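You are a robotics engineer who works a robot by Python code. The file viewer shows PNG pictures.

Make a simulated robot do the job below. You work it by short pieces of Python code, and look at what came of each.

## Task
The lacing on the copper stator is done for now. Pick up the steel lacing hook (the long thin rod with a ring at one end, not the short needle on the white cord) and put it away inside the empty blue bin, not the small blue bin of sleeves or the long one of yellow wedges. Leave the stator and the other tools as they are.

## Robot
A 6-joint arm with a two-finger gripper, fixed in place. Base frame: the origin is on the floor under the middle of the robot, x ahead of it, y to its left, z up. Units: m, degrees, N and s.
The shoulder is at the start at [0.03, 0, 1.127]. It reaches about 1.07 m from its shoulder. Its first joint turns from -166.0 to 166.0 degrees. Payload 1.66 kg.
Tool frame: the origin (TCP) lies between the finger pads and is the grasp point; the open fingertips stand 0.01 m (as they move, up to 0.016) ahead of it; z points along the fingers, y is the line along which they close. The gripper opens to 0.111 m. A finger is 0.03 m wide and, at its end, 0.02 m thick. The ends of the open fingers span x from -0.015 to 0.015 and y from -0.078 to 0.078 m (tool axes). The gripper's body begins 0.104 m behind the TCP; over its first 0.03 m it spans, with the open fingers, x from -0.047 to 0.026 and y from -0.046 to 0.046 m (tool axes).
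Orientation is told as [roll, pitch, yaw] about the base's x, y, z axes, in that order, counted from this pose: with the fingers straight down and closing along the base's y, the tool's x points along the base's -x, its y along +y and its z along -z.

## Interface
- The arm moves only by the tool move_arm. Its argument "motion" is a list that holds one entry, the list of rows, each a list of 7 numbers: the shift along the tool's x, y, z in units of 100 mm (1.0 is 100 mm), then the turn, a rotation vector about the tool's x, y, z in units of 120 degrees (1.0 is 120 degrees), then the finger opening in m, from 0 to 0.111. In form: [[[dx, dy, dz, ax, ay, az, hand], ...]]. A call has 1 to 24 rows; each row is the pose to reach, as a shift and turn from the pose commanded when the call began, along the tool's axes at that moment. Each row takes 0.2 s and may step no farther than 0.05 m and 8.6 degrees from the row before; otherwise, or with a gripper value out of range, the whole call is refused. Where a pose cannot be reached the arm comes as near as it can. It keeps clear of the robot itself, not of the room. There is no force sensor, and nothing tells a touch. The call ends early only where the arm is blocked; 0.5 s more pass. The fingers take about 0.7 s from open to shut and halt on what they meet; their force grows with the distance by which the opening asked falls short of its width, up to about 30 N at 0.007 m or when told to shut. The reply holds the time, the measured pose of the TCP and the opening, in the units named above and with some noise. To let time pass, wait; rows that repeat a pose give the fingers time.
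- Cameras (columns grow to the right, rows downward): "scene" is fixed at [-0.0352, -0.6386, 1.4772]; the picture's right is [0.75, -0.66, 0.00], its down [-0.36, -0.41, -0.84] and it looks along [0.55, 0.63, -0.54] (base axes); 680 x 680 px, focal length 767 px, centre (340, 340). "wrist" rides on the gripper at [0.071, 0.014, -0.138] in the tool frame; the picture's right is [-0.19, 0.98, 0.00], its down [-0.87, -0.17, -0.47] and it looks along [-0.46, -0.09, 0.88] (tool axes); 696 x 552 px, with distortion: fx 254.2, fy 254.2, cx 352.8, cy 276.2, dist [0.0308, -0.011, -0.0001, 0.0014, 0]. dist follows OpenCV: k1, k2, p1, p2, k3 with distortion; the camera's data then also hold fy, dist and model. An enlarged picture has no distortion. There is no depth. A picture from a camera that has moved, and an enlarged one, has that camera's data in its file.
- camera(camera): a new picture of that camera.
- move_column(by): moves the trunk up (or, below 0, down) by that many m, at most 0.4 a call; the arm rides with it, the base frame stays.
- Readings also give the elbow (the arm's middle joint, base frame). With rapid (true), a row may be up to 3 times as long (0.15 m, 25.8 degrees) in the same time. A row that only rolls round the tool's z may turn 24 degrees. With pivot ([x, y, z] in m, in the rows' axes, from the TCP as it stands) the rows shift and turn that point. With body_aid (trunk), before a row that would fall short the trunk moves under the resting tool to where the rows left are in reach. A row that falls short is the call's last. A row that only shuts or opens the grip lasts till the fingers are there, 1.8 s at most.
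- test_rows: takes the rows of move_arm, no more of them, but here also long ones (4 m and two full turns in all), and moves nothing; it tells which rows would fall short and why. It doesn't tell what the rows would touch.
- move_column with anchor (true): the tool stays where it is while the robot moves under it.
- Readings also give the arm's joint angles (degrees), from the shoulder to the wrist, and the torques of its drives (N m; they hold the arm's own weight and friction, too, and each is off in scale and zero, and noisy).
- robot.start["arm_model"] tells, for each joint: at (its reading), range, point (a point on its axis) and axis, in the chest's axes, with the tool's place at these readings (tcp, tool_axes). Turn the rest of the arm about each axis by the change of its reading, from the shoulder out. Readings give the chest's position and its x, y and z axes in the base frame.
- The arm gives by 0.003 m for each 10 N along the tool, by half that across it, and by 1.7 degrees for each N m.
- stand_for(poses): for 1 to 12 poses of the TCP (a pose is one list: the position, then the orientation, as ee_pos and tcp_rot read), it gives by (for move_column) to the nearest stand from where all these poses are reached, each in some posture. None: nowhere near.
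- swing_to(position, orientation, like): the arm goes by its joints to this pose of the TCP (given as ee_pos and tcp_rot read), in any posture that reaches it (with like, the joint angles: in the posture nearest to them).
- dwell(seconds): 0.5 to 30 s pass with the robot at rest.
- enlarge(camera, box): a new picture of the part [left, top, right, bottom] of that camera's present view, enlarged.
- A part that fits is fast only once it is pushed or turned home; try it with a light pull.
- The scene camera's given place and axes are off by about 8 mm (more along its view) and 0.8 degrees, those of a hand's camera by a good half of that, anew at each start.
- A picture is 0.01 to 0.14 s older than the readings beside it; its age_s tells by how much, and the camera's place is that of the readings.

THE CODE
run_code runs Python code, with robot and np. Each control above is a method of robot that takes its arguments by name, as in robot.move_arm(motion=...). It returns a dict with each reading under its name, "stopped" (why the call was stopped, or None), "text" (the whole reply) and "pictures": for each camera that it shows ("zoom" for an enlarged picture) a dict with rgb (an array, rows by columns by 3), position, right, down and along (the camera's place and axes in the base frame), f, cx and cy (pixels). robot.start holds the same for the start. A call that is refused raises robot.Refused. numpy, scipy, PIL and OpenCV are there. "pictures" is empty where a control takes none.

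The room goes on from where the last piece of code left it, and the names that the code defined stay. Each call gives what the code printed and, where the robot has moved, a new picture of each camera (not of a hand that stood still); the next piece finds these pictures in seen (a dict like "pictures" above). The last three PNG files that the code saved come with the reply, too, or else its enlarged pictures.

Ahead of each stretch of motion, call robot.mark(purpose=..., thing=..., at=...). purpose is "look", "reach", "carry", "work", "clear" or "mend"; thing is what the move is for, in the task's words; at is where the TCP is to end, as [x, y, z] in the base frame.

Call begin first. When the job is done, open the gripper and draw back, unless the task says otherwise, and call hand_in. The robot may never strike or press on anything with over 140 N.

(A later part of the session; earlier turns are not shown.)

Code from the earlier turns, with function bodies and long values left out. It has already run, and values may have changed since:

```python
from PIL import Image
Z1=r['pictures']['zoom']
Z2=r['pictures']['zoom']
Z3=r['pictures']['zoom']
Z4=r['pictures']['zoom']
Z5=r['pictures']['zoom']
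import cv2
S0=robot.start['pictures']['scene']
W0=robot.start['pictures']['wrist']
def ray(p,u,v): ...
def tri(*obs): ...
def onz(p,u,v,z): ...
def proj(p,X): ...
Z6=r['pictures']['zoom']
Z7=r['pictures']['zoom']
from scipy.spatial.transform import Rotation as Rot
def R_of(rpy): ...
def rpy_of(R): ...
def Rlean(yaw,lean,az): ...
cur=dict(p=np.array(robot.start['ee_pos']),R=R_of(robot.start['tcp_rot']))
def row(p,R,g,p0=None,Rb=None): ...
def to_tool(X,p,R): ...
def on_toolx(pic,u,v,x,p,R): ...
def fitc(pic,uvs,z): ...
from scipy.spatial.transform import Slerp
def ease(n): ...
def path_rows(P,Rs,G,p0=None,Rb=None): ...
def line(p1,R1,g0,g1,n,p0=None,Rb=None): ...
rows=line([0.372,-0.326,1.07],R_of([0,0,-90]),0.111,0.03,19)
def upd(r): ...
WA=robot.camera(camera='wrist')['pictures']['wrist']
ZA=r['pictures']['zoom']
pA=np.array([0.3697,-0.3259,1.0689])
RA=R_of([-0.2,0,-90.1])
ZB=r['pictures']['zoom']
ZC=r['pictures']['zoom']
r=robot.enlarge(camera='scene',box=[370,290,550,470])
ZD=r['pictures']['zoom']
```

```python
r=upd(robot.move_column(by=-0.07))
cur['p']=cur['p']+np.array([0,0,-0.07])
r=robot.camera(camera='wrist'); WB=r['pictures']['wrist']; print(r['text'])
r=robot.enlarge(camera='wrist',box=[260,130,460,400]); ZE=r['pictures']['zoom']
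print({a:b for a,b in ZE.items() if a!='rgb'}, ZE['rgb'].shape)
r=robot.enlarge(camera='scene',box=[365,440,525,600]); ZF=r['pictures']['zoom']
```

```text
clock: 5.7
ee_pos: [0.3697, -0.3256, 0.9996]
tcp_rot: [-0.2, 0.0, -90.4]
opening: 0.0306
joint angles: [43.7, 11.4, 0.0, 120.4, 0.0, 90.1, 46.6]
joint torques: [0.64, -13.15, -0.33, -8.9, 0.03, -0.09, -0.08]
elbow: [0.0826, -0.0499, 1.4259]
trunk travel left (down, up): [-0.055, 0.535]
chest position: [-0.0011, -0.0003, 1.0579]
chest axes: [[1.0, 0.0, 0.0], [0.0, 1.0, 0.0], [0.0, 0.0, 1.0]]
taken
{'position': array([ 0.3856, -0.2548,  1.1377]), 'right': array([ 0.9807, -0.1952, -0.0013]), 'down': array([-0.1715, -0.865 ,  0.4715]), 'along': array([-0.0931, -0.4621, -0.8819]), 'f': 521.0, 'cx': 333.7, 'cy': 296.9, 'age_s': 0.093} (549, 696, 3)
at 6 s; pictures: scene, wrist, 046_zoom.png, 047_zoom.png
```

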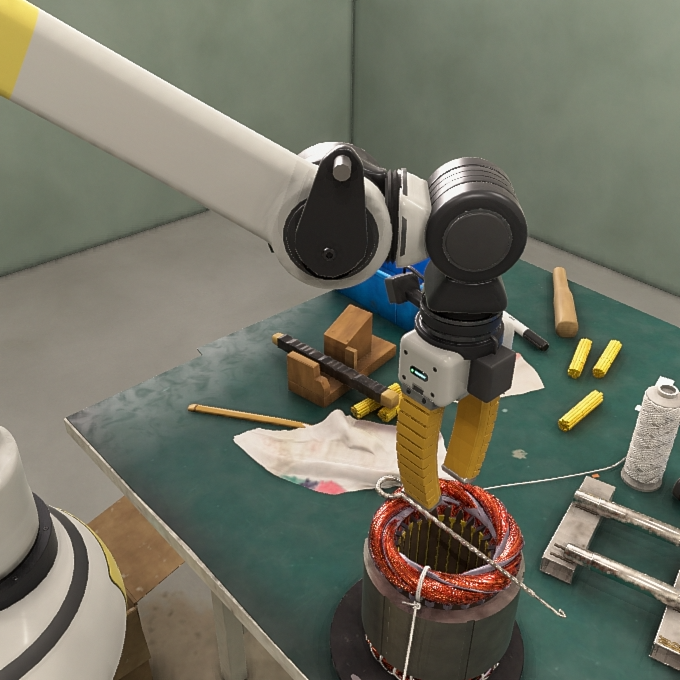

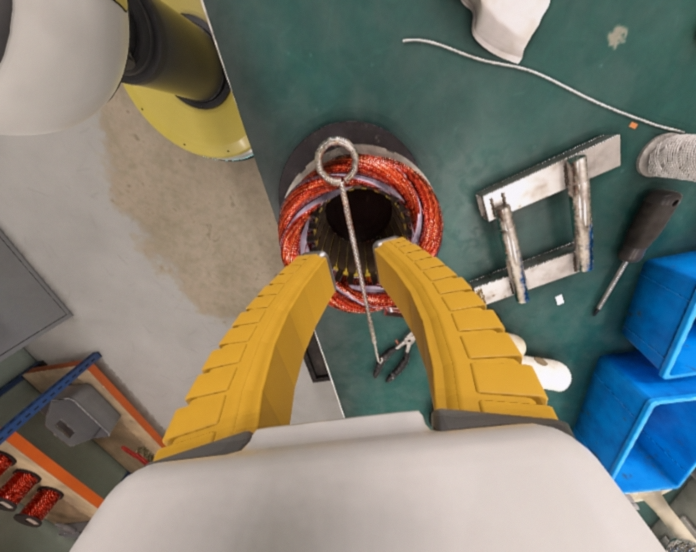

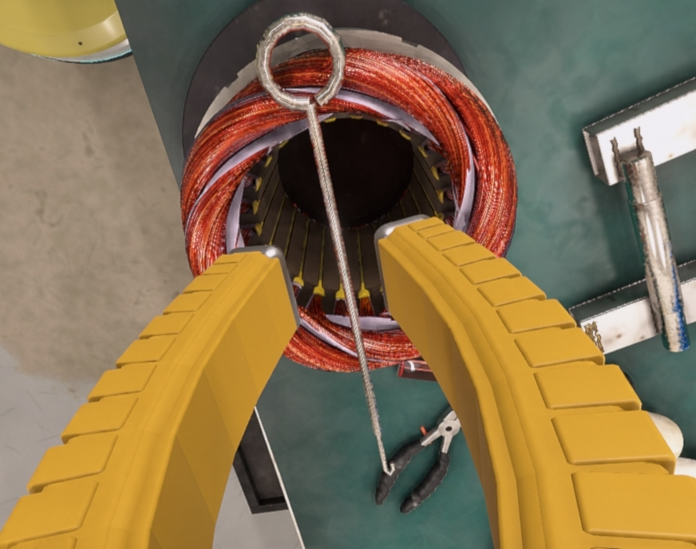

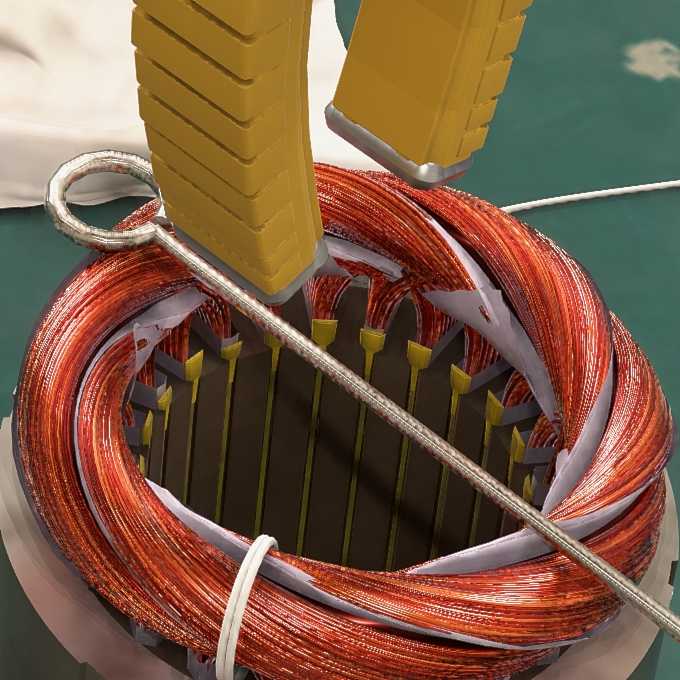

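```python
from scipy.optimize import least_squares
pB=np.array([0.3697,-0.3256,0.9996]);RB=R_of([-0.2,0,-90.4])
p0_=np.array([0.3316,0.252,1.1006]);R0_=R_of([0,0,0.1])
def corr(pic,c):
    q=dict(pic); B=np.array([pic['right'],pic['down'],pic['along']]).T
    u,_,vt=np.linalg.svd(B);B=u@vt
    q['position']=np.array(pic['position'])+B@c[:3]
    B=B@Rot.from_rotvec(c[3:]).as_matrix()
    q['right'],q['down'],q['along']=B.T; return q
# (picture, camera, u, v)
OBS=dict(
 ring=[(Z1,'s',117,132),(Z3,'w',39,321),(ZA,'w',330,35),(ZE,'w',301,62)],
 neck=[(Z6,'s',277,254),(ZB,'w',324,252),(ZE,'w',311,105)],
 step=[(Z7,'s',368,374),(ZC,'w',348,354),(ZE,'w',378,437)],
 tip=[(Z7,'s',585,526),(ZC,'w',377,453),(ZE,'w',390,475)],
 tcorner=[(S0,'s',65,418),(Z5,'w',413,83)],
 stick=[(S0,'s',189,407),(Z5,'w',299,355)],
 rimnl=[(Z2,'s',78,181),(Z4,'w',553,345)],
 rimnr=[(Z2,'s',392,343),(Z4,'w',275,377)],
 block=[(Z2,'s',170,390),(Z4,'w',291,284)],
 rodend=[(S0,'s',275,338),(Z4,'w',368,126)],
 spot=[(Z1,'s',480,39),(WA,'w',573,55),(WB,'w',617,37)],
 cordend=[(Z3,'w',513,262),(WA,'w',396,57.5),(WB,'w',403,41)],
 orange=[(Z3,'w',526,520),(WA,'w',589.5,129.5),(WB,'w',633,125)],
 white=[(Z3,'w',265,523),(WA,'w',533,281.5),(WB,'w',559.5,300)],
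)
FING=[(ZF,'s',327,112,1,1,pB,RB),(ZF,'s',422,178,-1,1,pB,RB),(ZF,'s',324,248,-1,-1,pB,RB),
      (ZD,'s',296,447,1,1,pA,RA),(ZD,'s',387,507,-1,1,pA,RA),(ZD,'s',296,565,-1,-1,pA,RA),
      (ZE,'w',378,235,1,1,pB,RB),(ZE,'w',388,308,-1,1,pB,RB),(ZE,'w',280,254,1,-1,pB,RB),(ZE,'w',298,322,-1,-1,pB,RB)]
def solve(OBS):
    names=list(OBS)
    X0=np.array([tri(*[(o[0],o[2],o[3]) for o in OBS[n]])[0] for n in names])
    def res(x):
        C={'s':x[:6],'w':x[6:12]};a,b,c=x[12:15];X=x[15:].reshape(-1,3)
        out=list(x[:3]/np.array([.005,.005,.008]))+list(x[3:6]/np.radians(.6))+list(x[6:9]/.004)+list(x[9:12]/np.radians(.4))+[(a-.0145)/.002,(b-.0145)/.003,(c-.012)/.003]
        for n,P in zip(names,X):
            for pic,k,u,v in OBS[n]:
                out+=list((proj(corr(pic,C[k]),P)-[u,v])/pic['f']/(0.0015 if k=='s' else 0.004))
        for pic,k,u,v,sx,sy,p,R in FING:
            out+=list((proj(corr(pic,C[k]),p+R@[sx*a,sy*b,c])-[u,v])/pic['f']/(0.0015 if k=='s' else 0.005))
        return np.array(out)
    s=least_squares(res,np.r_[np.zeros(12),.0145,.0145,.012,X0.ravel()],x_scale=0.005,loss='soft_l1')
    cov=np.linalg.inv(s.jac.T@s.jac);sd=np.sqrt(np.diag(cov))
    print('cost',s.cost,'scene',s.x[:3].round(4),np.degrees(s.x[3:6]).round(2),'wrist',s.x[6:9].round(4),np.degrees(s.x[9:12]).round(2),'nail',s.x[12:15].round(4))
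    for i,n in enumerate(names): print(n,s.x[15+3*i:18+3*i].round(4),sd[15+3*i:18+3*i].round(4))
    return s.x[:6],s.x[6:12],{n:s.x[15+3*i:18+3*i] for i,n in enumerate(names)},s
CS,CW,PT,s=solve(OBS)
print(np.round(s.fun,1))
```

```text
cost 10.316328232916918 scene [-0.0033  0.0014 -0.0062] [-0.48  0.66  0.07] wrist [-0.0015 -0.0013  0.0004] [ 0.1  -0.29 -0.18] nail [0.0132 0.0153 0.0115]
ring [ 0.3694 -0.2637  0.938 ] [0.0007 0.0008 0.0028]
neck [ 0.3699 -0.278   0.9388] [0.0007 0.0008 0.003 ]
step [ 0.3684 -0.4372  0.9389] [0.001  0.0013 0.0031]
tip [ 0.3707 -0.4676  0.937 ] [0.001  0.0014 0.003 ]
tcorner [0.249  0.2839 0.7561] [0.0019 0.002  0.0049]
stick [0.3962 0.1778 0.7621] [0.0022 0.002  0.0044]
rimnl [0.7908 0.3265 0.8491] [0.0058 0.0033 0.0057]
rimnr [0.7887 0.0918 0.8494] [0.0042 0.0027 0.0047]
block [0.6798 0.1316 0.8494] [0.0035 0.0024 0.0045]
rodend [0.5865 0.2103 0.7878] [0.0035 0.0024 0.0051]
spot [ 0.6857 -0.2129  0.7584] [0.0061 0.0027 0.0082]
cordend [ 0.4558 -0.1692  0.757 ] [0.0015 0.0016 0.0039]
orange [ 0.7298 -0.3085  0.7557] [0.004  0.0024 0.0043]
white [ 0.6862 -0.5672  0.7548] [0.0057 0.0059 0.0059]
[-0.7  0.3 -0.8 -0.8  1.1  0.1 -0.4 -0.3  0.1  0.2 -0.7 -0.5 -0.6  0.3
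 -0.2 -0.4  0.1  0.1  0.5 -0.3  0.7  0.2 -0.3 -0.1 -0.  -0.3  1.   0.3
 -0.6  0.5 -0.3 -0.   0.9 -0.5 -1.2  0.1 -0.1 -0.1  0.5 -0.  -0.4 -0.1
  0.  -0.   0.1 -0.1  0.1 -0.   0.1 -0.   0.   0.   0.  -0.1  0.2  0.
  0.3  0.2 -0.3 -0.  -0.4  0.4 -0.5 -0.  -0.9  0.4  0.2 -1.2  0.5  0.6
 -0.7 -0.1 -0.7 -0.4  1.1  0.7 -0.8  0.1 -0.1 -0.5 -0.4  0.4  0.4 -0.1
 -0.1  0.5  0.1 -0.3 -0.1  0.3  0.8 -0.3  0.5 -0.   0.1  0.2  0.5 -0.5
 -0.7 -0.2 -0.6 -0.2 -0.1  0.6  0.5 -0.2 -0.8  0.1  0.8]
at 6 s; pictures: none, as the robot has not moved
```

```python
cZ1=corr(Z1,CS);cZ2=corr(Z2,CS)
print('inner',fitc(cZ1,[(124,272),(140,235),(180,205),(260,184),(330,195),(390,245),(413,295),(400,345),(340,377),(280,381),(210,365),(145,320)],0.923))
print('outer',fitc(cZ1,[(53,255),(70,200),(170,120),(240,106),(320,118),(400,152),(460,220),(492,300),(465,390),(400,445),(290,466),(180,450),(90,370)],0.923))
print('outer w',fitc(corr(ZE,CW),[(181,205),(195,145),(240,92),(350,49),(420,61),(480,105),(516,200),(505,255),(345,372),(290,358),(193,272)],0.923))
print('inner w',fitc(corr(ZE,CW),[(241,210),(262,155),(340,115),(400,120),(445,165),(455,205),(350,315)],0.923))
for n,uv in dict(nl=(76,181),fl=(273,101),fr=(592,247),nr=(392,343),inl=(92,177),ifl=(274,108),ifr=(575,246),inr=(392,331),rag1=(413,321),rag2=(549,259)).items():
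    print(n,onz(cZ2,*uv,0.851))
```

```text
inner (array([ 0.3706, -0.3361]), np.float64(0.0453), array([ 0.0034,  0.0011, -0.0023, -0.0021,  0.0003, -0.0003,  0.0017,
        0.0024, -0.0009, -0.0028, -0.0022,  0.0012]))
outer (array([ 0.3726, -0.3338]), np.float64(0.0759), array([-0.0035, -0.003 ,  0.0011,  0.0033,  0.002 ,  0.0013, -0.0035,
       -0.0026, -0.0013,  0.001 ,  0.0017,  0.0043, -0.0015]))
outer w (array([ 0.3728, -0.3352]), np.float64(0.0725), array([-0.0002,  0.0002, -0.001 ,  0.0002,  0.0009,  0.0008, -0.0001,
       -0.0017,  0.0018, -0.0009,  0.0001]))
inner w (array([ 0.3741, -0.3306]), np.float64(0.0461), array([ 0.0005, -0.    , -0.0013,  0.001 ,  0.0003, -0.0004, -0.0001]))
nl [0.7876 0.3244 0.851 ]
fl [0.9395 0.3274 0.851 ]
fr [0.9376 0.0906 0.851 ]
nr [0.7874 0.0904 0.851 ]
inl [0.7973 0.3223 0.851 ]
ifl [0.9333 0.3203 0.851 ]
ifr [0.9318 0.0971 0.851 ]
inr [0.796  0.0985 0.851 ]
rag1 [0.811  0.0986 0.851 ]
rag2 [0.9108 0.0967 0.851 ]
at 6 s; pictures: none, as the robot has not moved
```

```python
cur['p']=np.array([0.3699,-0.3257,0.9996]);cur['R']=R_of([0,0,-90.2])
def go(p,R,g0,g1,n):
    rows=line(p,R,g0,g1,n)
    r=upd(robot.move_arm(motion=[rows]))
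    cur['p']=np.array(p,float);cur['R']=R
    return r
robot.mark(purpose='reach',thing='steel lacing hook',at=[0.3695,-0.338,0.941])
r=go([0.3695,-0.338,0.941],R_of([0,0,-90.3]),0.03,0.03,6)
pC=np.array(r['ee_pos']);RC=R_of(r['tcp_rot'])
r=robot.enlarge(camera='wrist',box=[280,170,440,330]); ZG=r['pictures']['zoom']
r=robot.enlarge(camera='scene',box=[385,470,505,590]); ZH=r['pictures']['zoom']
```

```text
rows 6 max step 0.0144 max turn 0.02
clock: 7.3
ee_pos: [0.3693, -0.3382, 0.9407]
tcp_rot: [-0.2, 0.0, -90.4]
opening: 0.0306
joint angles: [44.9, 18.1, 0.0, 130.2, 0.0, 90.1, 45.4]
joint torques: [-0.47, -15.3, 0.2, -7.88, -0.1, -0.13, -0.07]
elbow: [0.1126, -0.0835, 1.4128]
joints allow a turn about the tool's z of: [120.0, -210.0]
trunk travel left (down, up): [-0.055, 0.535]
chest position: [-0.0011, -0.0003, 1.0578]
chest axes: [[1.0, 0.0, 0.0], [0.0, 1.0, -0.0001], [0.0, 0.0001, 1.0]]
at 7 s; pictures: scene, wrist, 050_zoom.png, 051_zoom.png
```

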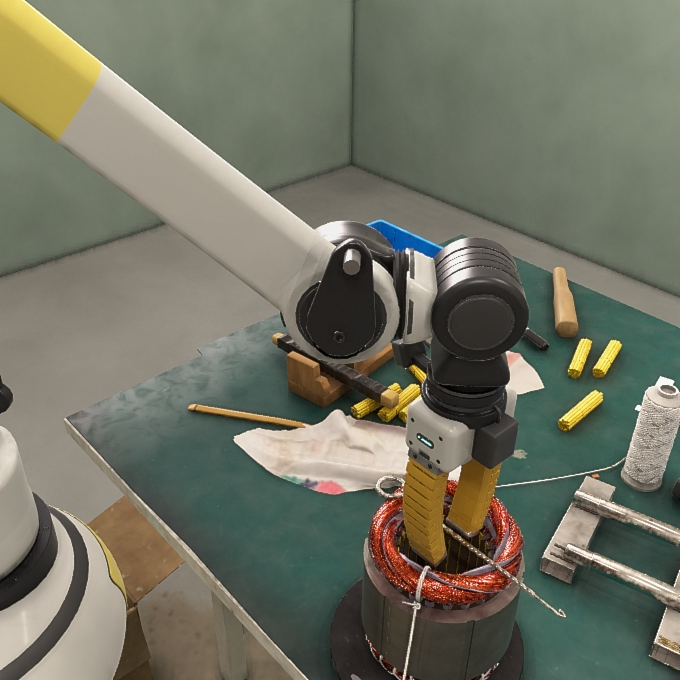

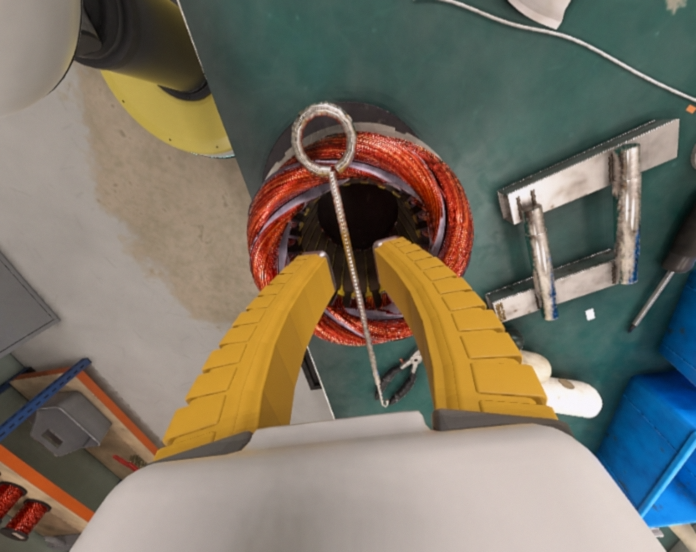

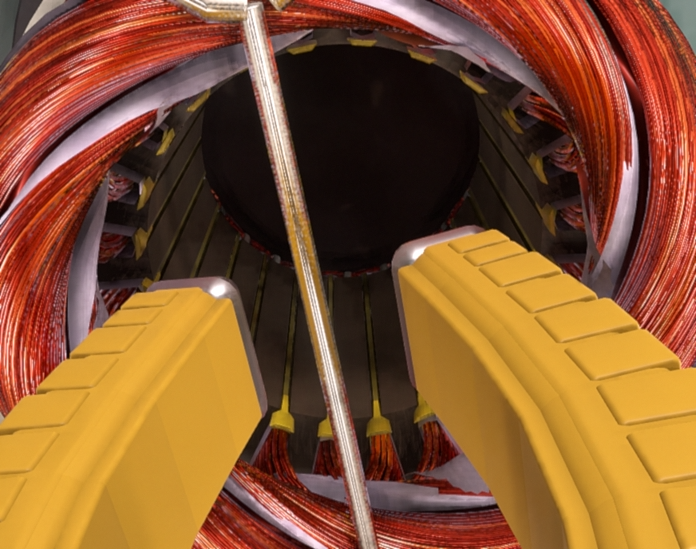

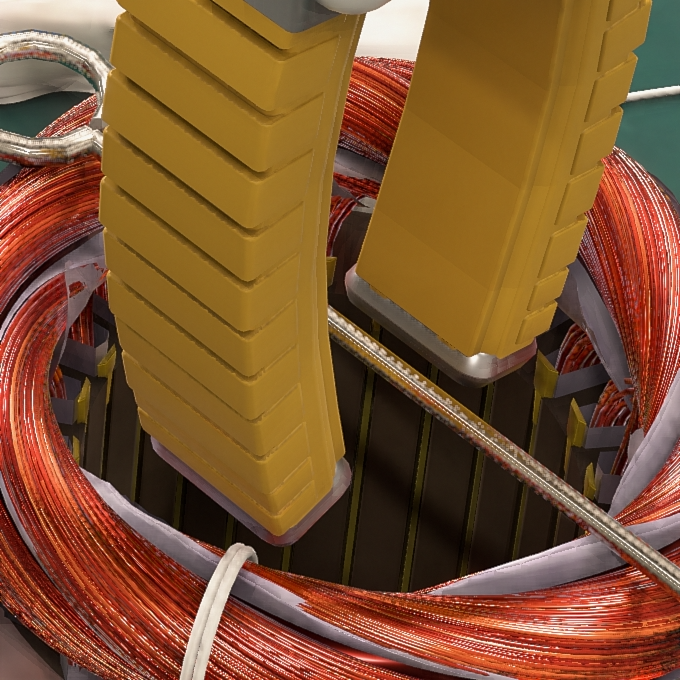

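```python
r=upd(robot.move_arm(motion=[[[0,0,0,0,0,0,0.0]]]))
r=robot.enlarge(camera='wrist',box=[280,170,440,330]); ZI=r['pictures']['zoom']
r=robot.enlarge(camera='scene',box=[385,470,505,590]); ZJ=r['pictures']['zoom']
```

```text
clock: 8.3
ee_pos: [0.3693, -0.3382, 0.9407]
tcp_rot: [-0.2, 0.0, -90.4]
opening: 0.0
joint angles: [44.9, 18.1, 0.0, 130.2, 0.0, 90.1, 45.4]
joint torques: [0.38, -15.0, -0.05, -8.24, -0.04, -0.11, -0.13]
elbow: [0.1126, -0.0835, 1.4128]
joints allow a turn about the tool's z of: [120.0, -210.0]
trunk travel left (down, up): [-0.055, 0.535]
chest position: [-0.0011, -0.0003, 1.0578]
chest axes: [[1.0, 0.0, 0.0], [0.0, 1.0, 0.0], [0.0, 0.0, 1.0]]
at 8 s; pictures: scene, wrist, 054_zoom.png, 055_zoom.png
```

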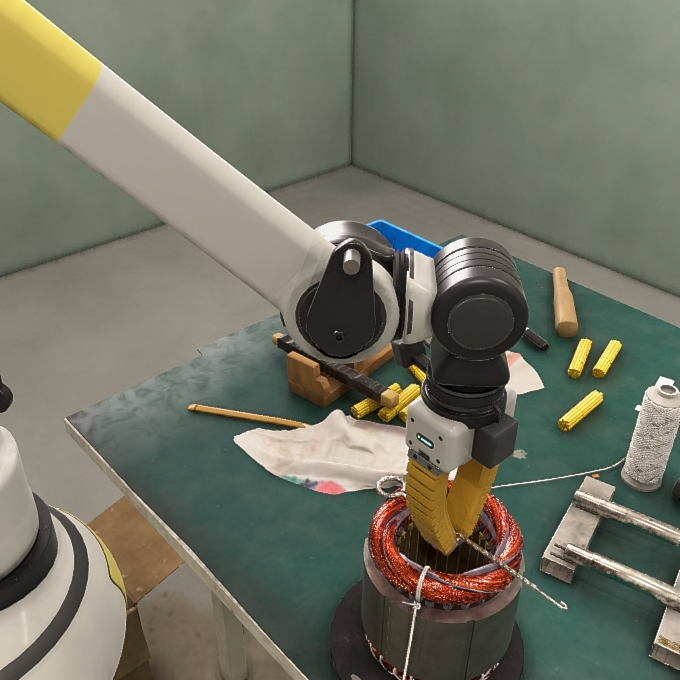

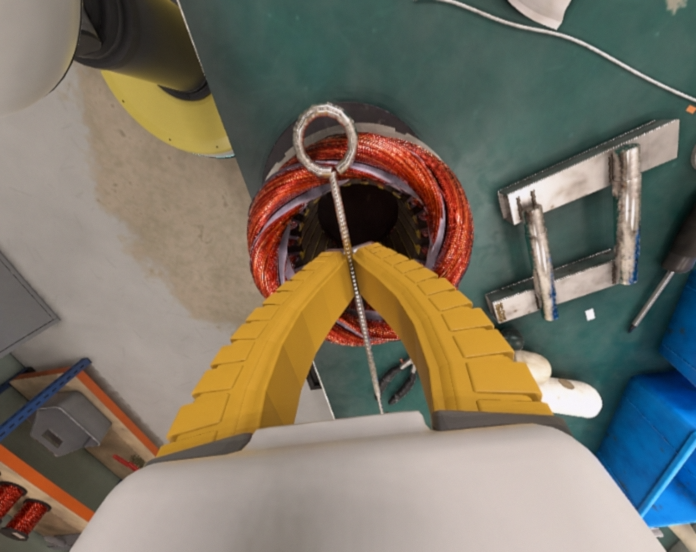

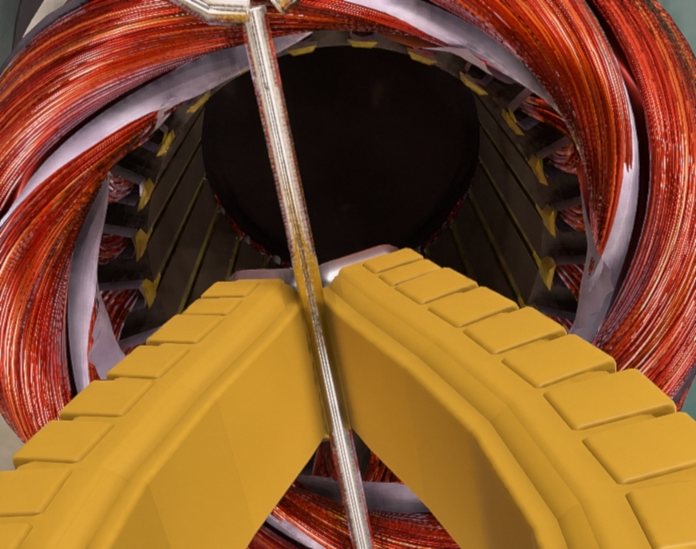

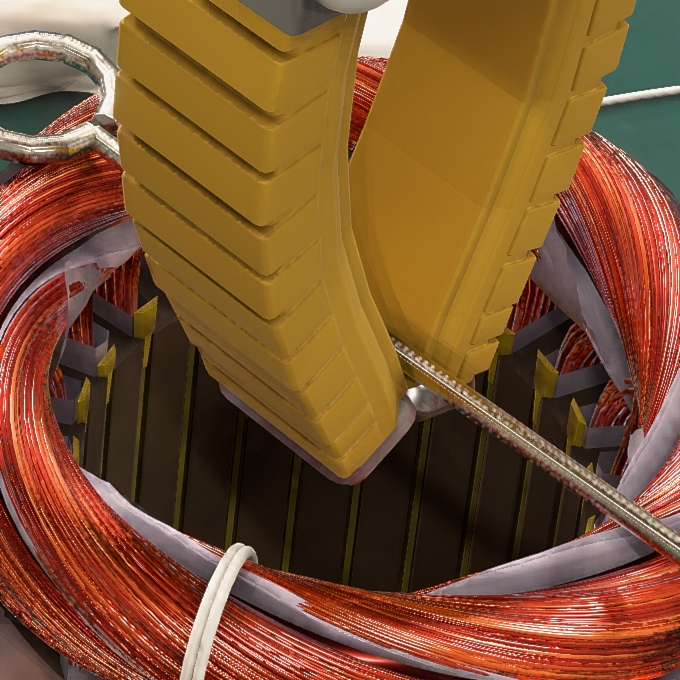

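```python
WC=seen['wrist']
robot.mark(purpose='carry',thing='steel lacing hook',at=[0.86,0.215,0.78])
r=go([0.3695,-0.338,0.955],cur['R'],0,0,3)
WD=robot.camera(camera='wrist')['pictures']['wrist']
r=robot.enlarge(camera='wrist',box=[280,170,440,330]); ZK=r['pictures']['zoom']
r=robot.enlarge(camera='scene',box=[365,430,585,650]); ZL=r['pictures']['zoom']
```

```text
rows 3 max step 0.0067 max turn 0.0
clock: 9.3
ee_pos: [0.3697, -0.3394, 0.9558]
tcp_rot: [-0.2, 0.0, -90.4]
opening: 0.0
joint angles: [44.9, 16.5, 0.0, 127.7, 0.0, 90.1, 45.4]
joint torques: [0.05, -14.88, 0.14, -8.41, -0.02, -0.07, -0.05]
elbow: [0.103, -0.0756, 1.4162]
joints allow a turn about the tool's z of: [120.0, -210.0]
trunk travel left (down, up): [-0.055, 0.535]
chest position: [-0.0011, -0.0003, 1.0578]
chest axes: [[1.0, 0.0, 0.0], [0.0, 1.0, 0.0], [0.0, 0.0, 1.0]]
at 9 s; pictures: scene, wrist, 059_zoom.png, 060_zoom.png
```

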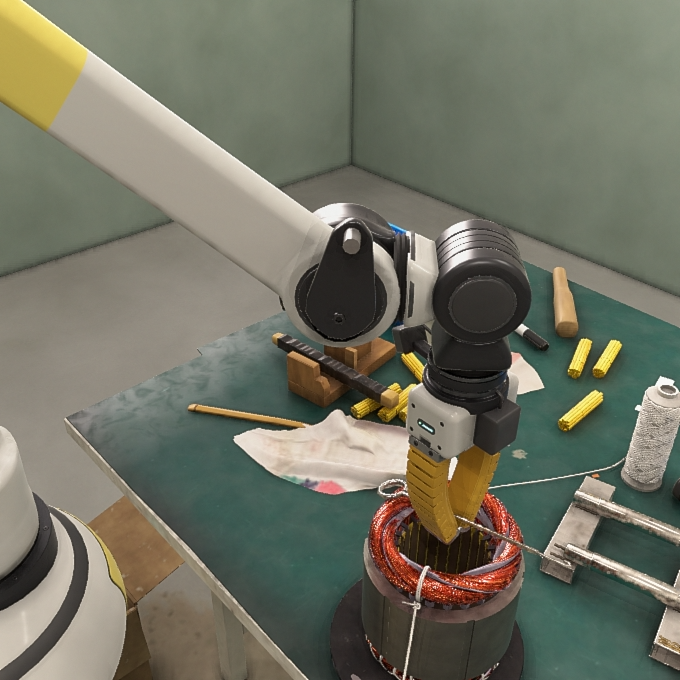

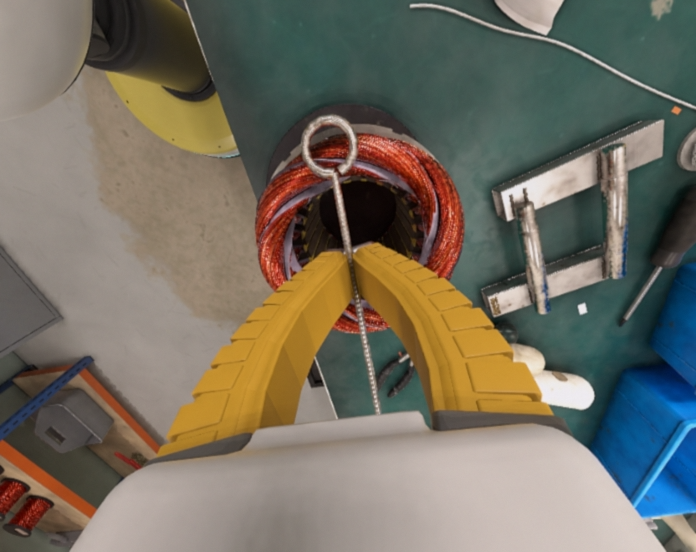

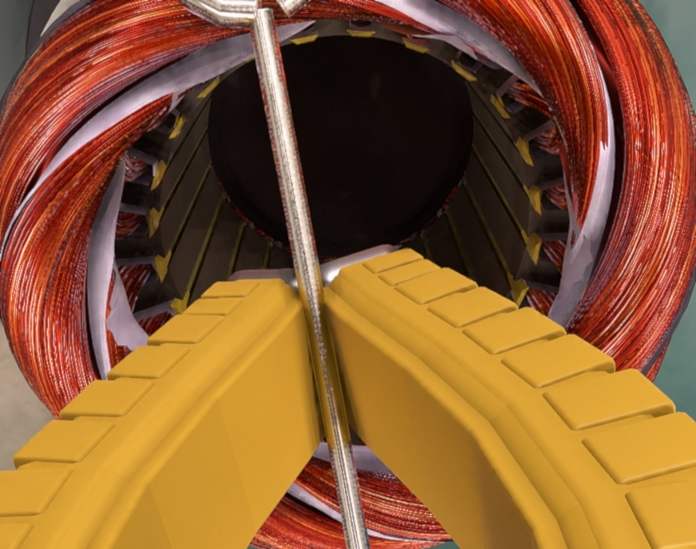

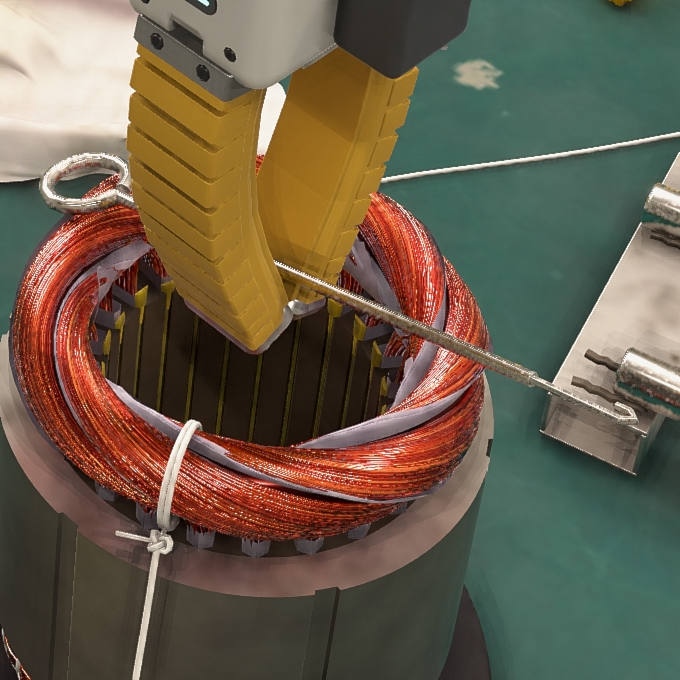

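```python
robot.mark(purpose='mend',thing='steel lacing hook',at=[0.3695,-0.338,0.941])
rows=line([0.3695,-0.338,0.941],cur['R'],0,0,3)
rows.append(rows[-1][:6]+[0.014])
r=upd(robot.move_arm(motion=[rows])); cur['p']=np.array([0.3695,-0.338,0.941])
pE=np.array(r['ee_pos']);RE=R_of(r['tcp_rot'])
WE=robot.camera(camera='wrist')['pictures']['wrist']
r=robot.enlarge(camera='wrist',box=[260,90,460,330]); ZM=r['pictures']['zoom']
r=robot.enlarge(camera='scene',box=[385,470,505,590]); ZN=r['pictures']['zoom']
r=robot.enlarge(camera='scene',box=[350,440,590,680]); ZO=r['pictures']['zoom']
```

```text
rows 3 max step 0.0067 max turn 0.0
clock: 10.5
ee_pos: [0.3705, -0.3372, 0.9412]
tcp_rot: [-0.2, 0.0, -90.4]
opening: 0.0147
joint angles: [44.8, 18.0, 0.0, 130.1, 0.0, 90.1, 45.6]
joint torques: [0.57, -15.37, -0.19, -8.11, -0.04, -0.07, -0.14]
elbow: [0.1104, -0.0841, 1.4147]
joints allow a turn about the tool's z of: [120.0, -210.0]
trunk travel left (down, up): [-0.055, 0.535]
chest position: [-0.0011, -0.0003, 1.0578]
chest axes: [[1.0, 0.0, 0.0], [0.0, 1.0, 0.0], [0.0, 0.0, 1.0]]
at 11 s; pictures: scene, wrist, 064_zoom.png, 065_zoom.png, 066_zoom.png
```

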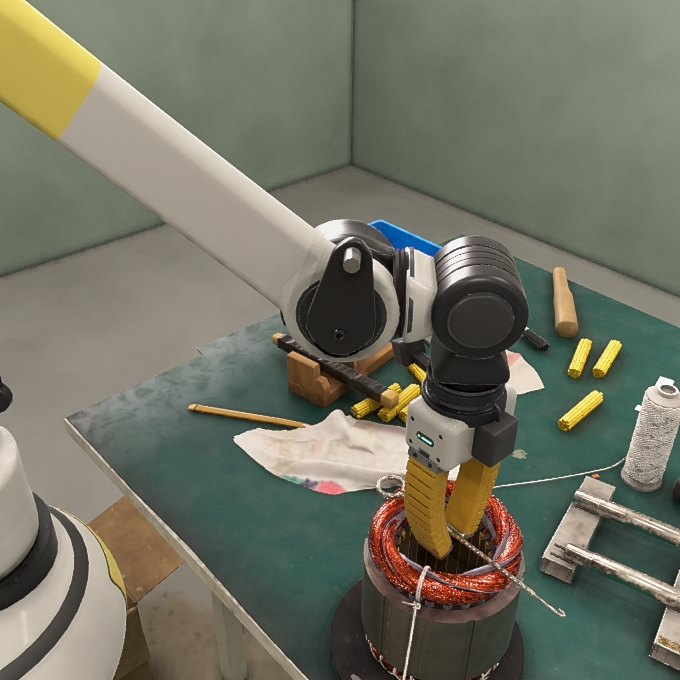

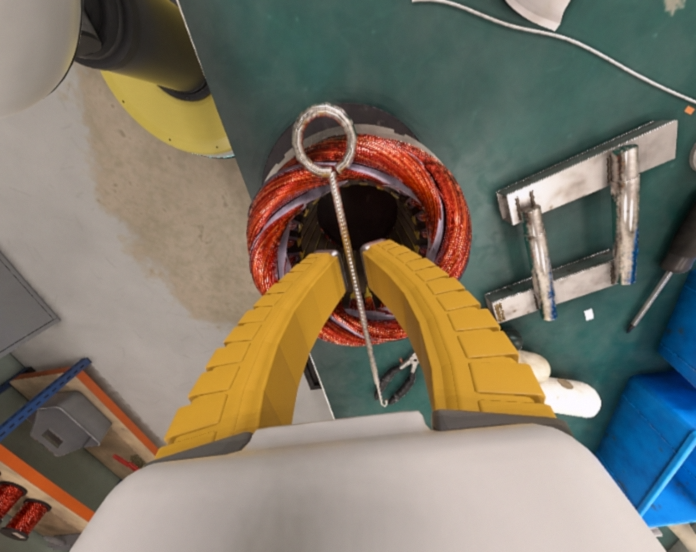

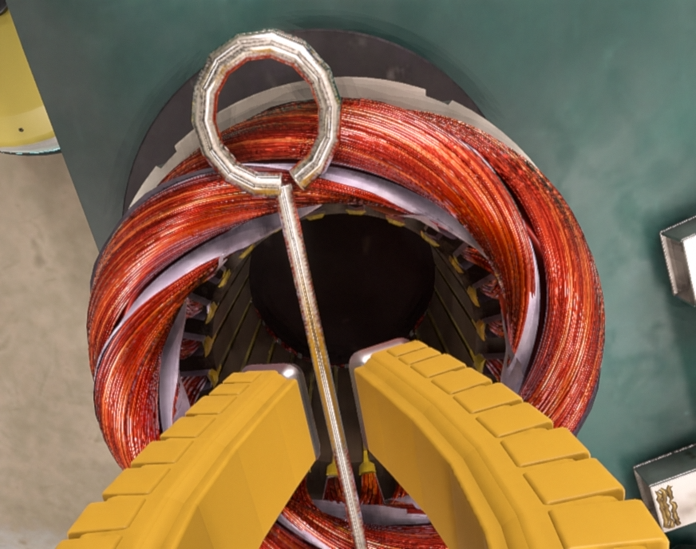

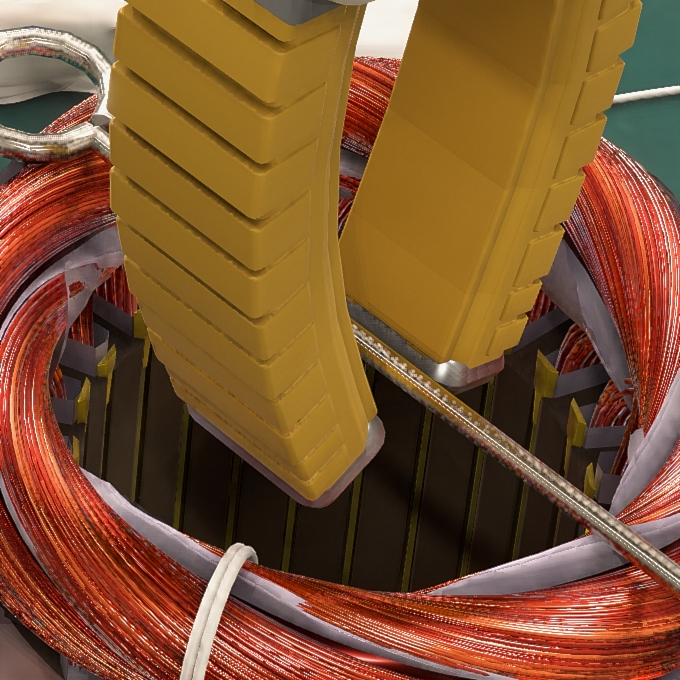

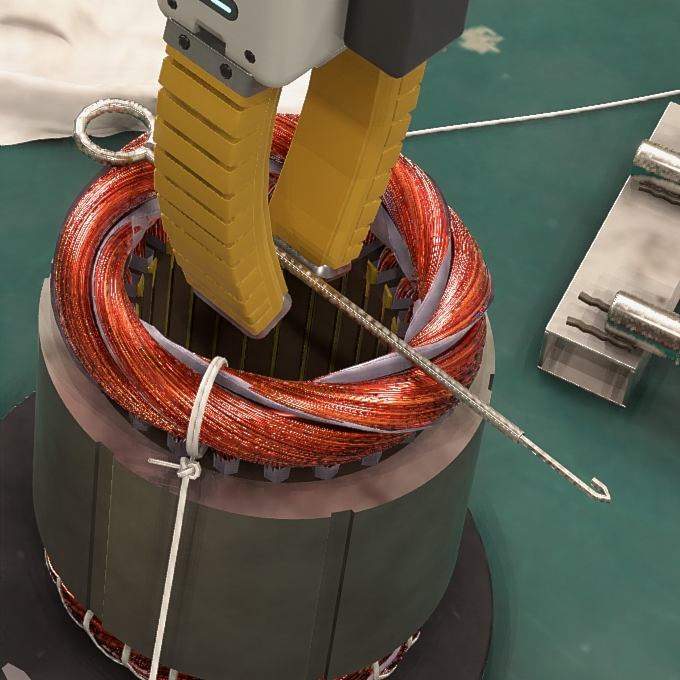

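```python
cZM=corr(ZM,CW)
for uv in [(178,330),(200,290),(232,255),(270,228),(305,212),(350,204),(400,213),(450,240),(490,280),(508,330)]:
    print(uv,onz(cZM,*uv,0.928),onz(cZM,*uv,0.92)[:2])
for n,uv in dict(ringtop=(262,30),ring=(267,112),neck=(286,183),rod=(345,470)).items(): print(n,onz(cZM,*uv,0.939))
for n,uv in dict(Lo=(243,368),Li=(298,368),Ri=(352,358),Ro=(410,340)).items(): print(n,on_toolx(cZM,*uv,0.0145,pE,RE))
cZN=corr(ZN,CS)
for n,uv in dict(near_out=(315,505),near_in=(381,428),far_in=(443,378),far_out=(503,368)).items(): print(n,on_toolx(cZN,*uv,-0.014,pE,RE))
```

```text
(178, 330) [ 0.3314 -0.307   0.928 ] [ 0.3286 -0.3093]
(200, 290) [ 0.3405 -0.2978  0.928 ] [ 0.3382 -0.2995]
(232, 255) [ 0.3511 -0.2907  0.928 ] [ 0.3494 -0.2921]
(270, 228) [ 0.3621 -0.2862  0.928 ] [ 0.361  -0.2874]
(305, 212) [ 0.3714 -0.2842  0.928 ] [ 0.3708 -0.2853]
(350, 204) [ 0.3825 -0.2846  0.928 ] [ 0.3825 -0.2856]
(400, 213) [ 0.3941 -0.289   0.928 ] [ 0.3947 -0.2903]
(450, 240) [ 0.4054 -0.2977  0.928 ] [ 0.4066 -0.2995]
(490, 280) [ 0.4145 -0.3097  0.928 ] [ 0.4161 -0.3121]
(508, 330) [ 0.4183 -0.3241  0.928 ] [ 0.4201 -0.3273]
ringtop [ 0.3713 -0.2475  0.939 ]
ring [ 0.3688 -0.2617  0.939 ]
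neck [ 0.3695 -0.276   0.939 ]
rod [ 0.3684 -0.3524  0.939 ]
Lo [ 0.0145 -0.0259  0.0172]
Li [ 0.0145 -0.0094  0.0098]
Ri [0.0145 0.0054 0.0101]
Ro [0.0145 0.0218 0.0157]
near_out [-0.014  -0.0234  0.016 ]
near_in [-0.014  -0.0083  0.0091]
far_in [-0.014   0.0069  0.0084]
far_out [-0.014   0.0236  0.0181]
at 11 s; pictures: none, as the robot has not moved
```

```python
robot.mark(purpose='mend',thing='steel lacing hook',at=[0.3693,-0.3143,0.9425])
rows=line([0.3693,-0.3143,0.9425],cur['R'],0.014,0.014,4)
rows.append(rows[-1][:6]+[0.0])
r=upd(robot.move_arm(motion=[rows])); cur['p']=np.array([0.3693,-0.3143,0.9425])
pF=np.array(r['ee_pos']);RF=R_of(r['tcp_rot'])
WF=robot.camera(camera='wrist')['pictures']['wrist']
r=robot.enlarge(camera='wrist',box=[260,120,460,340]); ZP=r['pictures']['zoom']
r=robot.enlarge(camera='scene',box=[375,460,495,580]); ZQ=r['pictures']['zoom']
r=robot.enlarge(camera='scene',box=[350,440,590,680]); ZR=r['pictures']['zoom']
```

```text
rows 4 max step 0.0082 max turn 0.0
clock: 12.3
ee_pos: [0.3703, -0.3144, 0.9418]
tcp_rot: [-0.2, -0.1, -90.4]
opening: 0.0
joint angles: [42.7, 15.7, 0.0, 130.8, -0.1, 90.0, 47.6]
joint torques: [0.8, -14.09, 0.07, -8.25, 0.01, -0.09, -0.06]
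elbow: [0.1023, -0.0676, 1.4177]
joints allow a turn about the tool's z of: [120.0, -220.0]
trunk travel left (down, up): [-0.055, 0.535]
chest position: [-0.0011, -0.0003, 1.0578]
chest axes: [[1.0, 0.0, 0.0], [0.0, 1.0, 0.0], [0.0, 0.0, 1.0]]
at 12 s; pictures: scene, wrist, 070_zoom.png, 071_zoom.png, 072_zoom.png
```

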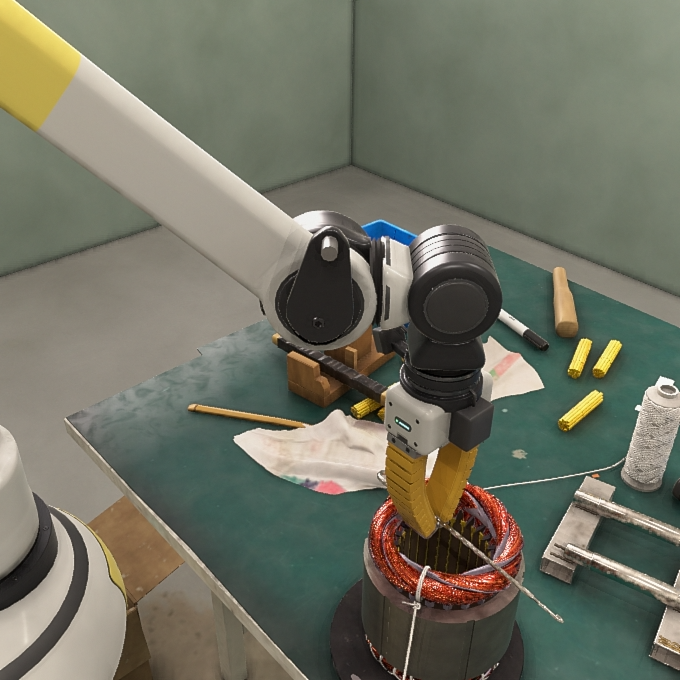

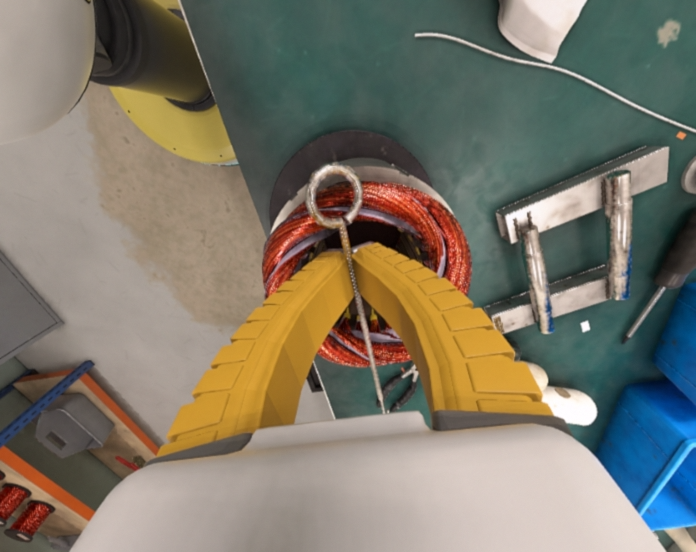

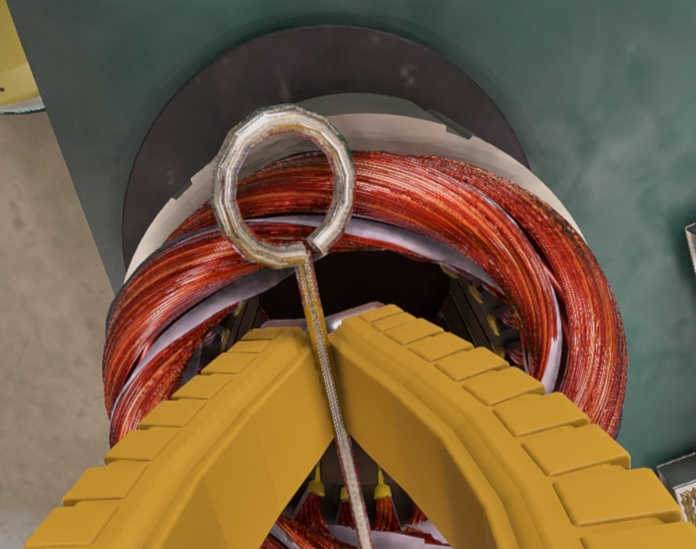

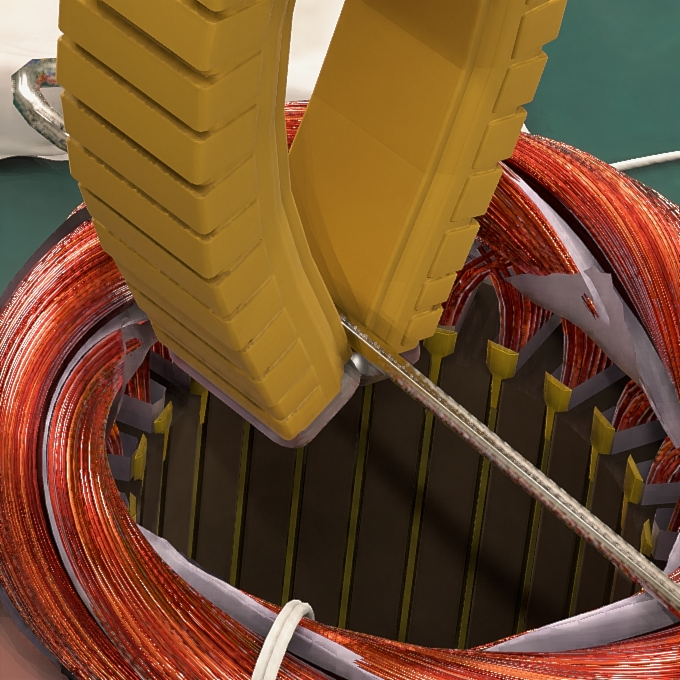

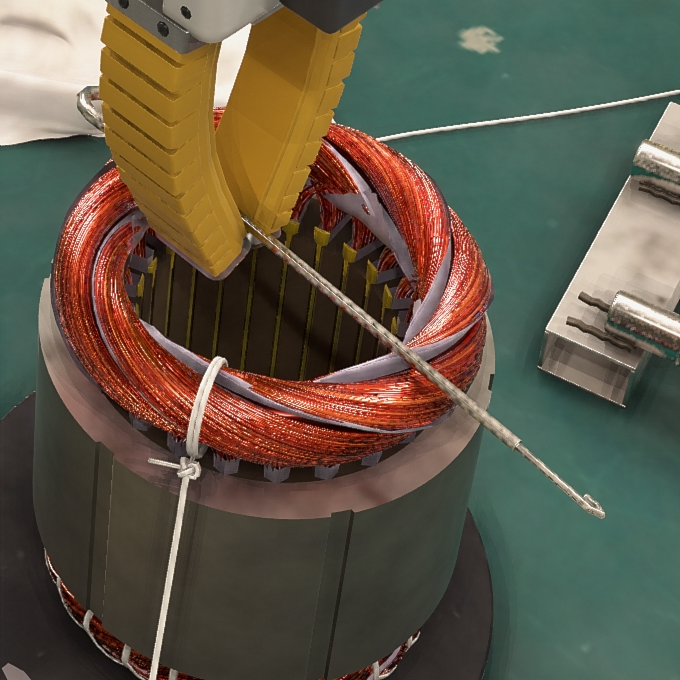

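```python
def on_tooly(pic,u,v,y,p,R):
    o,d=ray(pic,u,v); o=R.T@(o-p); d=R.T@d
    return (o+d*(y-o[1])/d[1])
def rodline(pic,uvs,p,R,y=-0.0008):
    P=np.array([on_tooly(corr(pic,CS),u,v,y,p,R) for u,v in uvs])
    k=np.polyfit(P[:,0],P[:,2],1); return np.round(np.degrees(np.arctan(k[0])),2),np.round([np.polyval(k,x) for x in (-0.015,0,0.015)],4),P[:,[0,2]].round(4).tolist()
pD=np.array([0.3697,-0.3394,0.9558])
print('open',rodline(ZH,[(335,322),(680,584)],pC,RC))
print('1',rodline(ZJ,[(400,349),(470,400),(680,548)],pC,RC))
print('1b',rodline(ZL,[(124,195),(278,265),(535,378),(625,419)],pD,RC))
print('2',rodline(ZQ,[(350,331),(420,388),(680,606)],pF,RF))
print('2',rodline(ZR,[(250,226),(519,445),(592,509)],pF,RF))
def crop(pic,box,k):
    return cv2.resize(pic['rgb'][box[1]:box[3],box[0]:box[2]],None,fx=k,fy=k,interpolation=cv2.INTER_CUBIC)
Image.fromarray(np.hstack([crop(ZJ,(330,290,500,460),4),crop(ZQ,(270,255,440,425),4)])).save('cmp.png')
r=robot.enlarge(camera='wrist',box=[305,220,405,320]); ZS=r['pictures']['zoom']
Image.fromarray(ZS['rgb']).save('w.png')
```

```text
open (np.float64(-0.08), array([0.0019, 0.0018, 0.0018]), [[0.0035, 0.0018], [-0.0679, 0.0019]])
1 (np.float64(2.53), array([-0.003 , -0.0023, -0.0017]), [[-0.0101, -0.0029], [-0.0249, -0.0033], [-0.0668, -0.0053]])
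1b (np.float64(16.38), array([-0.0087, -0.0042,  0.0002]), [[0.0562, 0.0121], [-0.0057, -0.0056], [-0.0928, -0.0318], [-0.1195, -0.0393]])
2 (np.float64(-4.49), array([ 0.0008, -0.0004, -0.0015]), [[-0.0101, 0.0006], [-0.0256, 0.0015], [-0.0803, 0.006]])
2 (np.float64(-3.87), array([ 0.0009, -0.0001, -0.0011]), [[-0.0119, 0.0008], [-0.1219, 0.0073], [-0.1487, 0.0106]])
at 12 s; pictures: cmp.png, w.png
```

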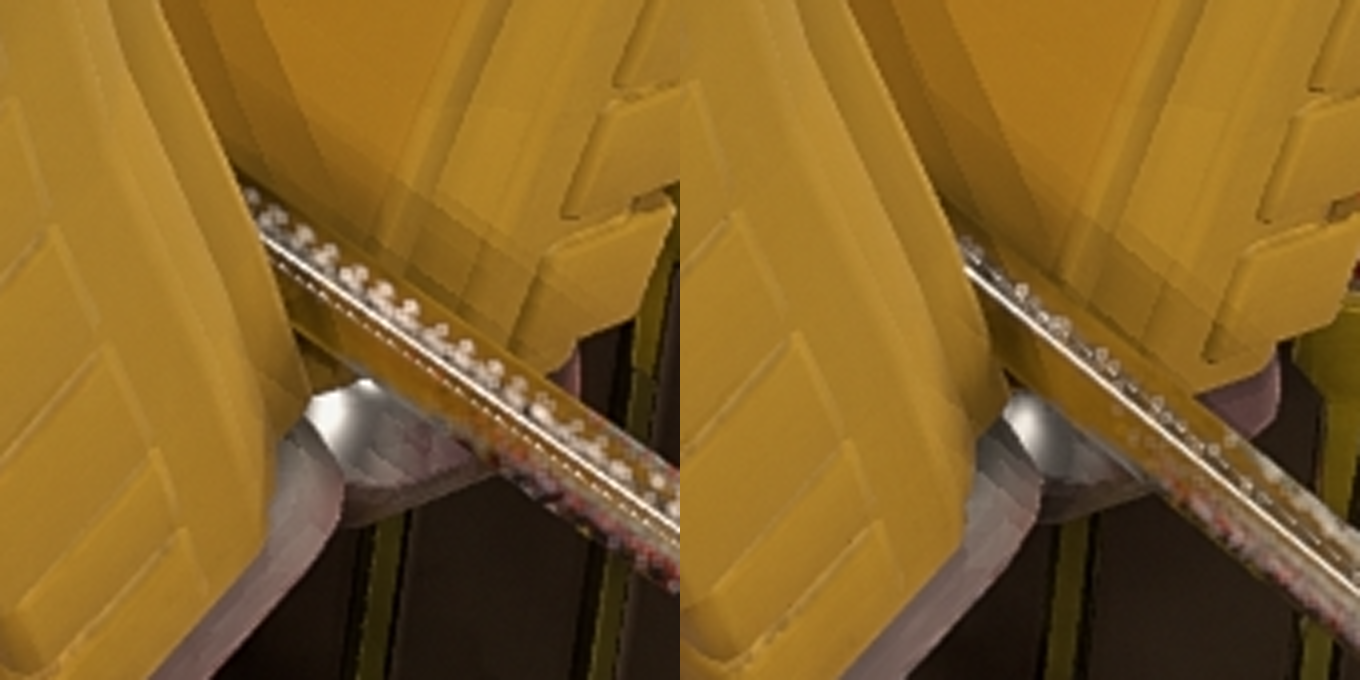

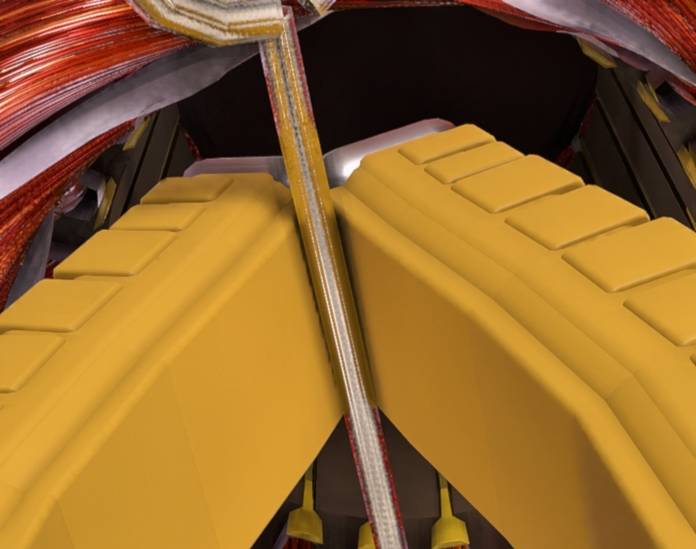

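```python
def draw(pic,pts,box,k):
    im=crop(pic,box,k).copy()
    for (u,v) in pts: cv2.circle(im,(int((u+.5-box[0])*k),int((v+.5-box[1])*k)),2,(0,255,255),-1)
    return im
def plane(pic,uvs,p,R):
    ds=[R.T@ray(pic,u,v)[1] for u,v in uvs];o=R.T@(ray(pic,0,0)[0]-p)
    n=np.linalg.svd(np.array(ds))[2][-1];return n,n@o
def rod3(sp,suv,wp,wuv,p,R,nail):
    sp=corr(sp,CS);wp=corr(wp,CW)
    # shift of the scene view so that the fingers agree
    off=on_toolx(sp,*nail,-0.014,p,R)-np.array([-0.014,-0.0165,0.0160])
    n1,c1=plane(sp,suv,p+R@off,R);n2,c2=plane(wp,wuv,p,R)
    out=[np.linalg.solve(np.array([n1,n2,[1,0,0]]),[c1,c2,x]) for x in (-0.015,0,0.015)]
    print('off',off.round(4),np.round(out,4).tolist(),'tilt',np.degrees(np.arctan2(out[2][2]-out[0][2],0.03)).round(2))
rod3(ZJ,[(400,349),(470,400),(680,548)],ZI,[(257,20),(305,262),(362,540)],pC,RC,(352,484))
rod3(ZL,[(278,265),(400,318),(535,378)],ZK,[(266,20),(307,262),(356,540)],pD,RC,(257,353))
rod3(ZQ,[(350,331),(420,388),(680,606)],ZS,[(284,40),(312,170),(386,545)],pF,RF,(296,446))
Image.fromarray(np.hstack([draw(ZJ,[(400,349),(470,400),(352,484)],(320,320,500,500),3),draw(ZL,[(278,265),(400,318),(257,353)],(235,210,415,390),3),draw(ZQ,[(350,331),(420,388),(296,446)],(265,285,445,465),3)])).save('cmp.png')
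```

```text
off [ 0.      0.0021 -0.0004] [[-0.015, -0.0011, -0.0003], [0.0, -0.001, 0.0005], [0.015, -0.0009, 0.0012]] tilt 2.98
off [ 0.     -0.0004 -0.0029] [[-0.015, -0.0026, -0.0078], [0.0, -0.0024, -0.0031], [0.015, -0.0023, 0.0015]] tilt 17.29
off [ 0.     -0.0004 -0.0028] [[-0.015, -0.0029, 0.0001], [0.0, -0.0027, -0.0007], [0.015, -0.0024, -0.0015]] tilt -3.16
at 12 s; pictures: cmp.png
```

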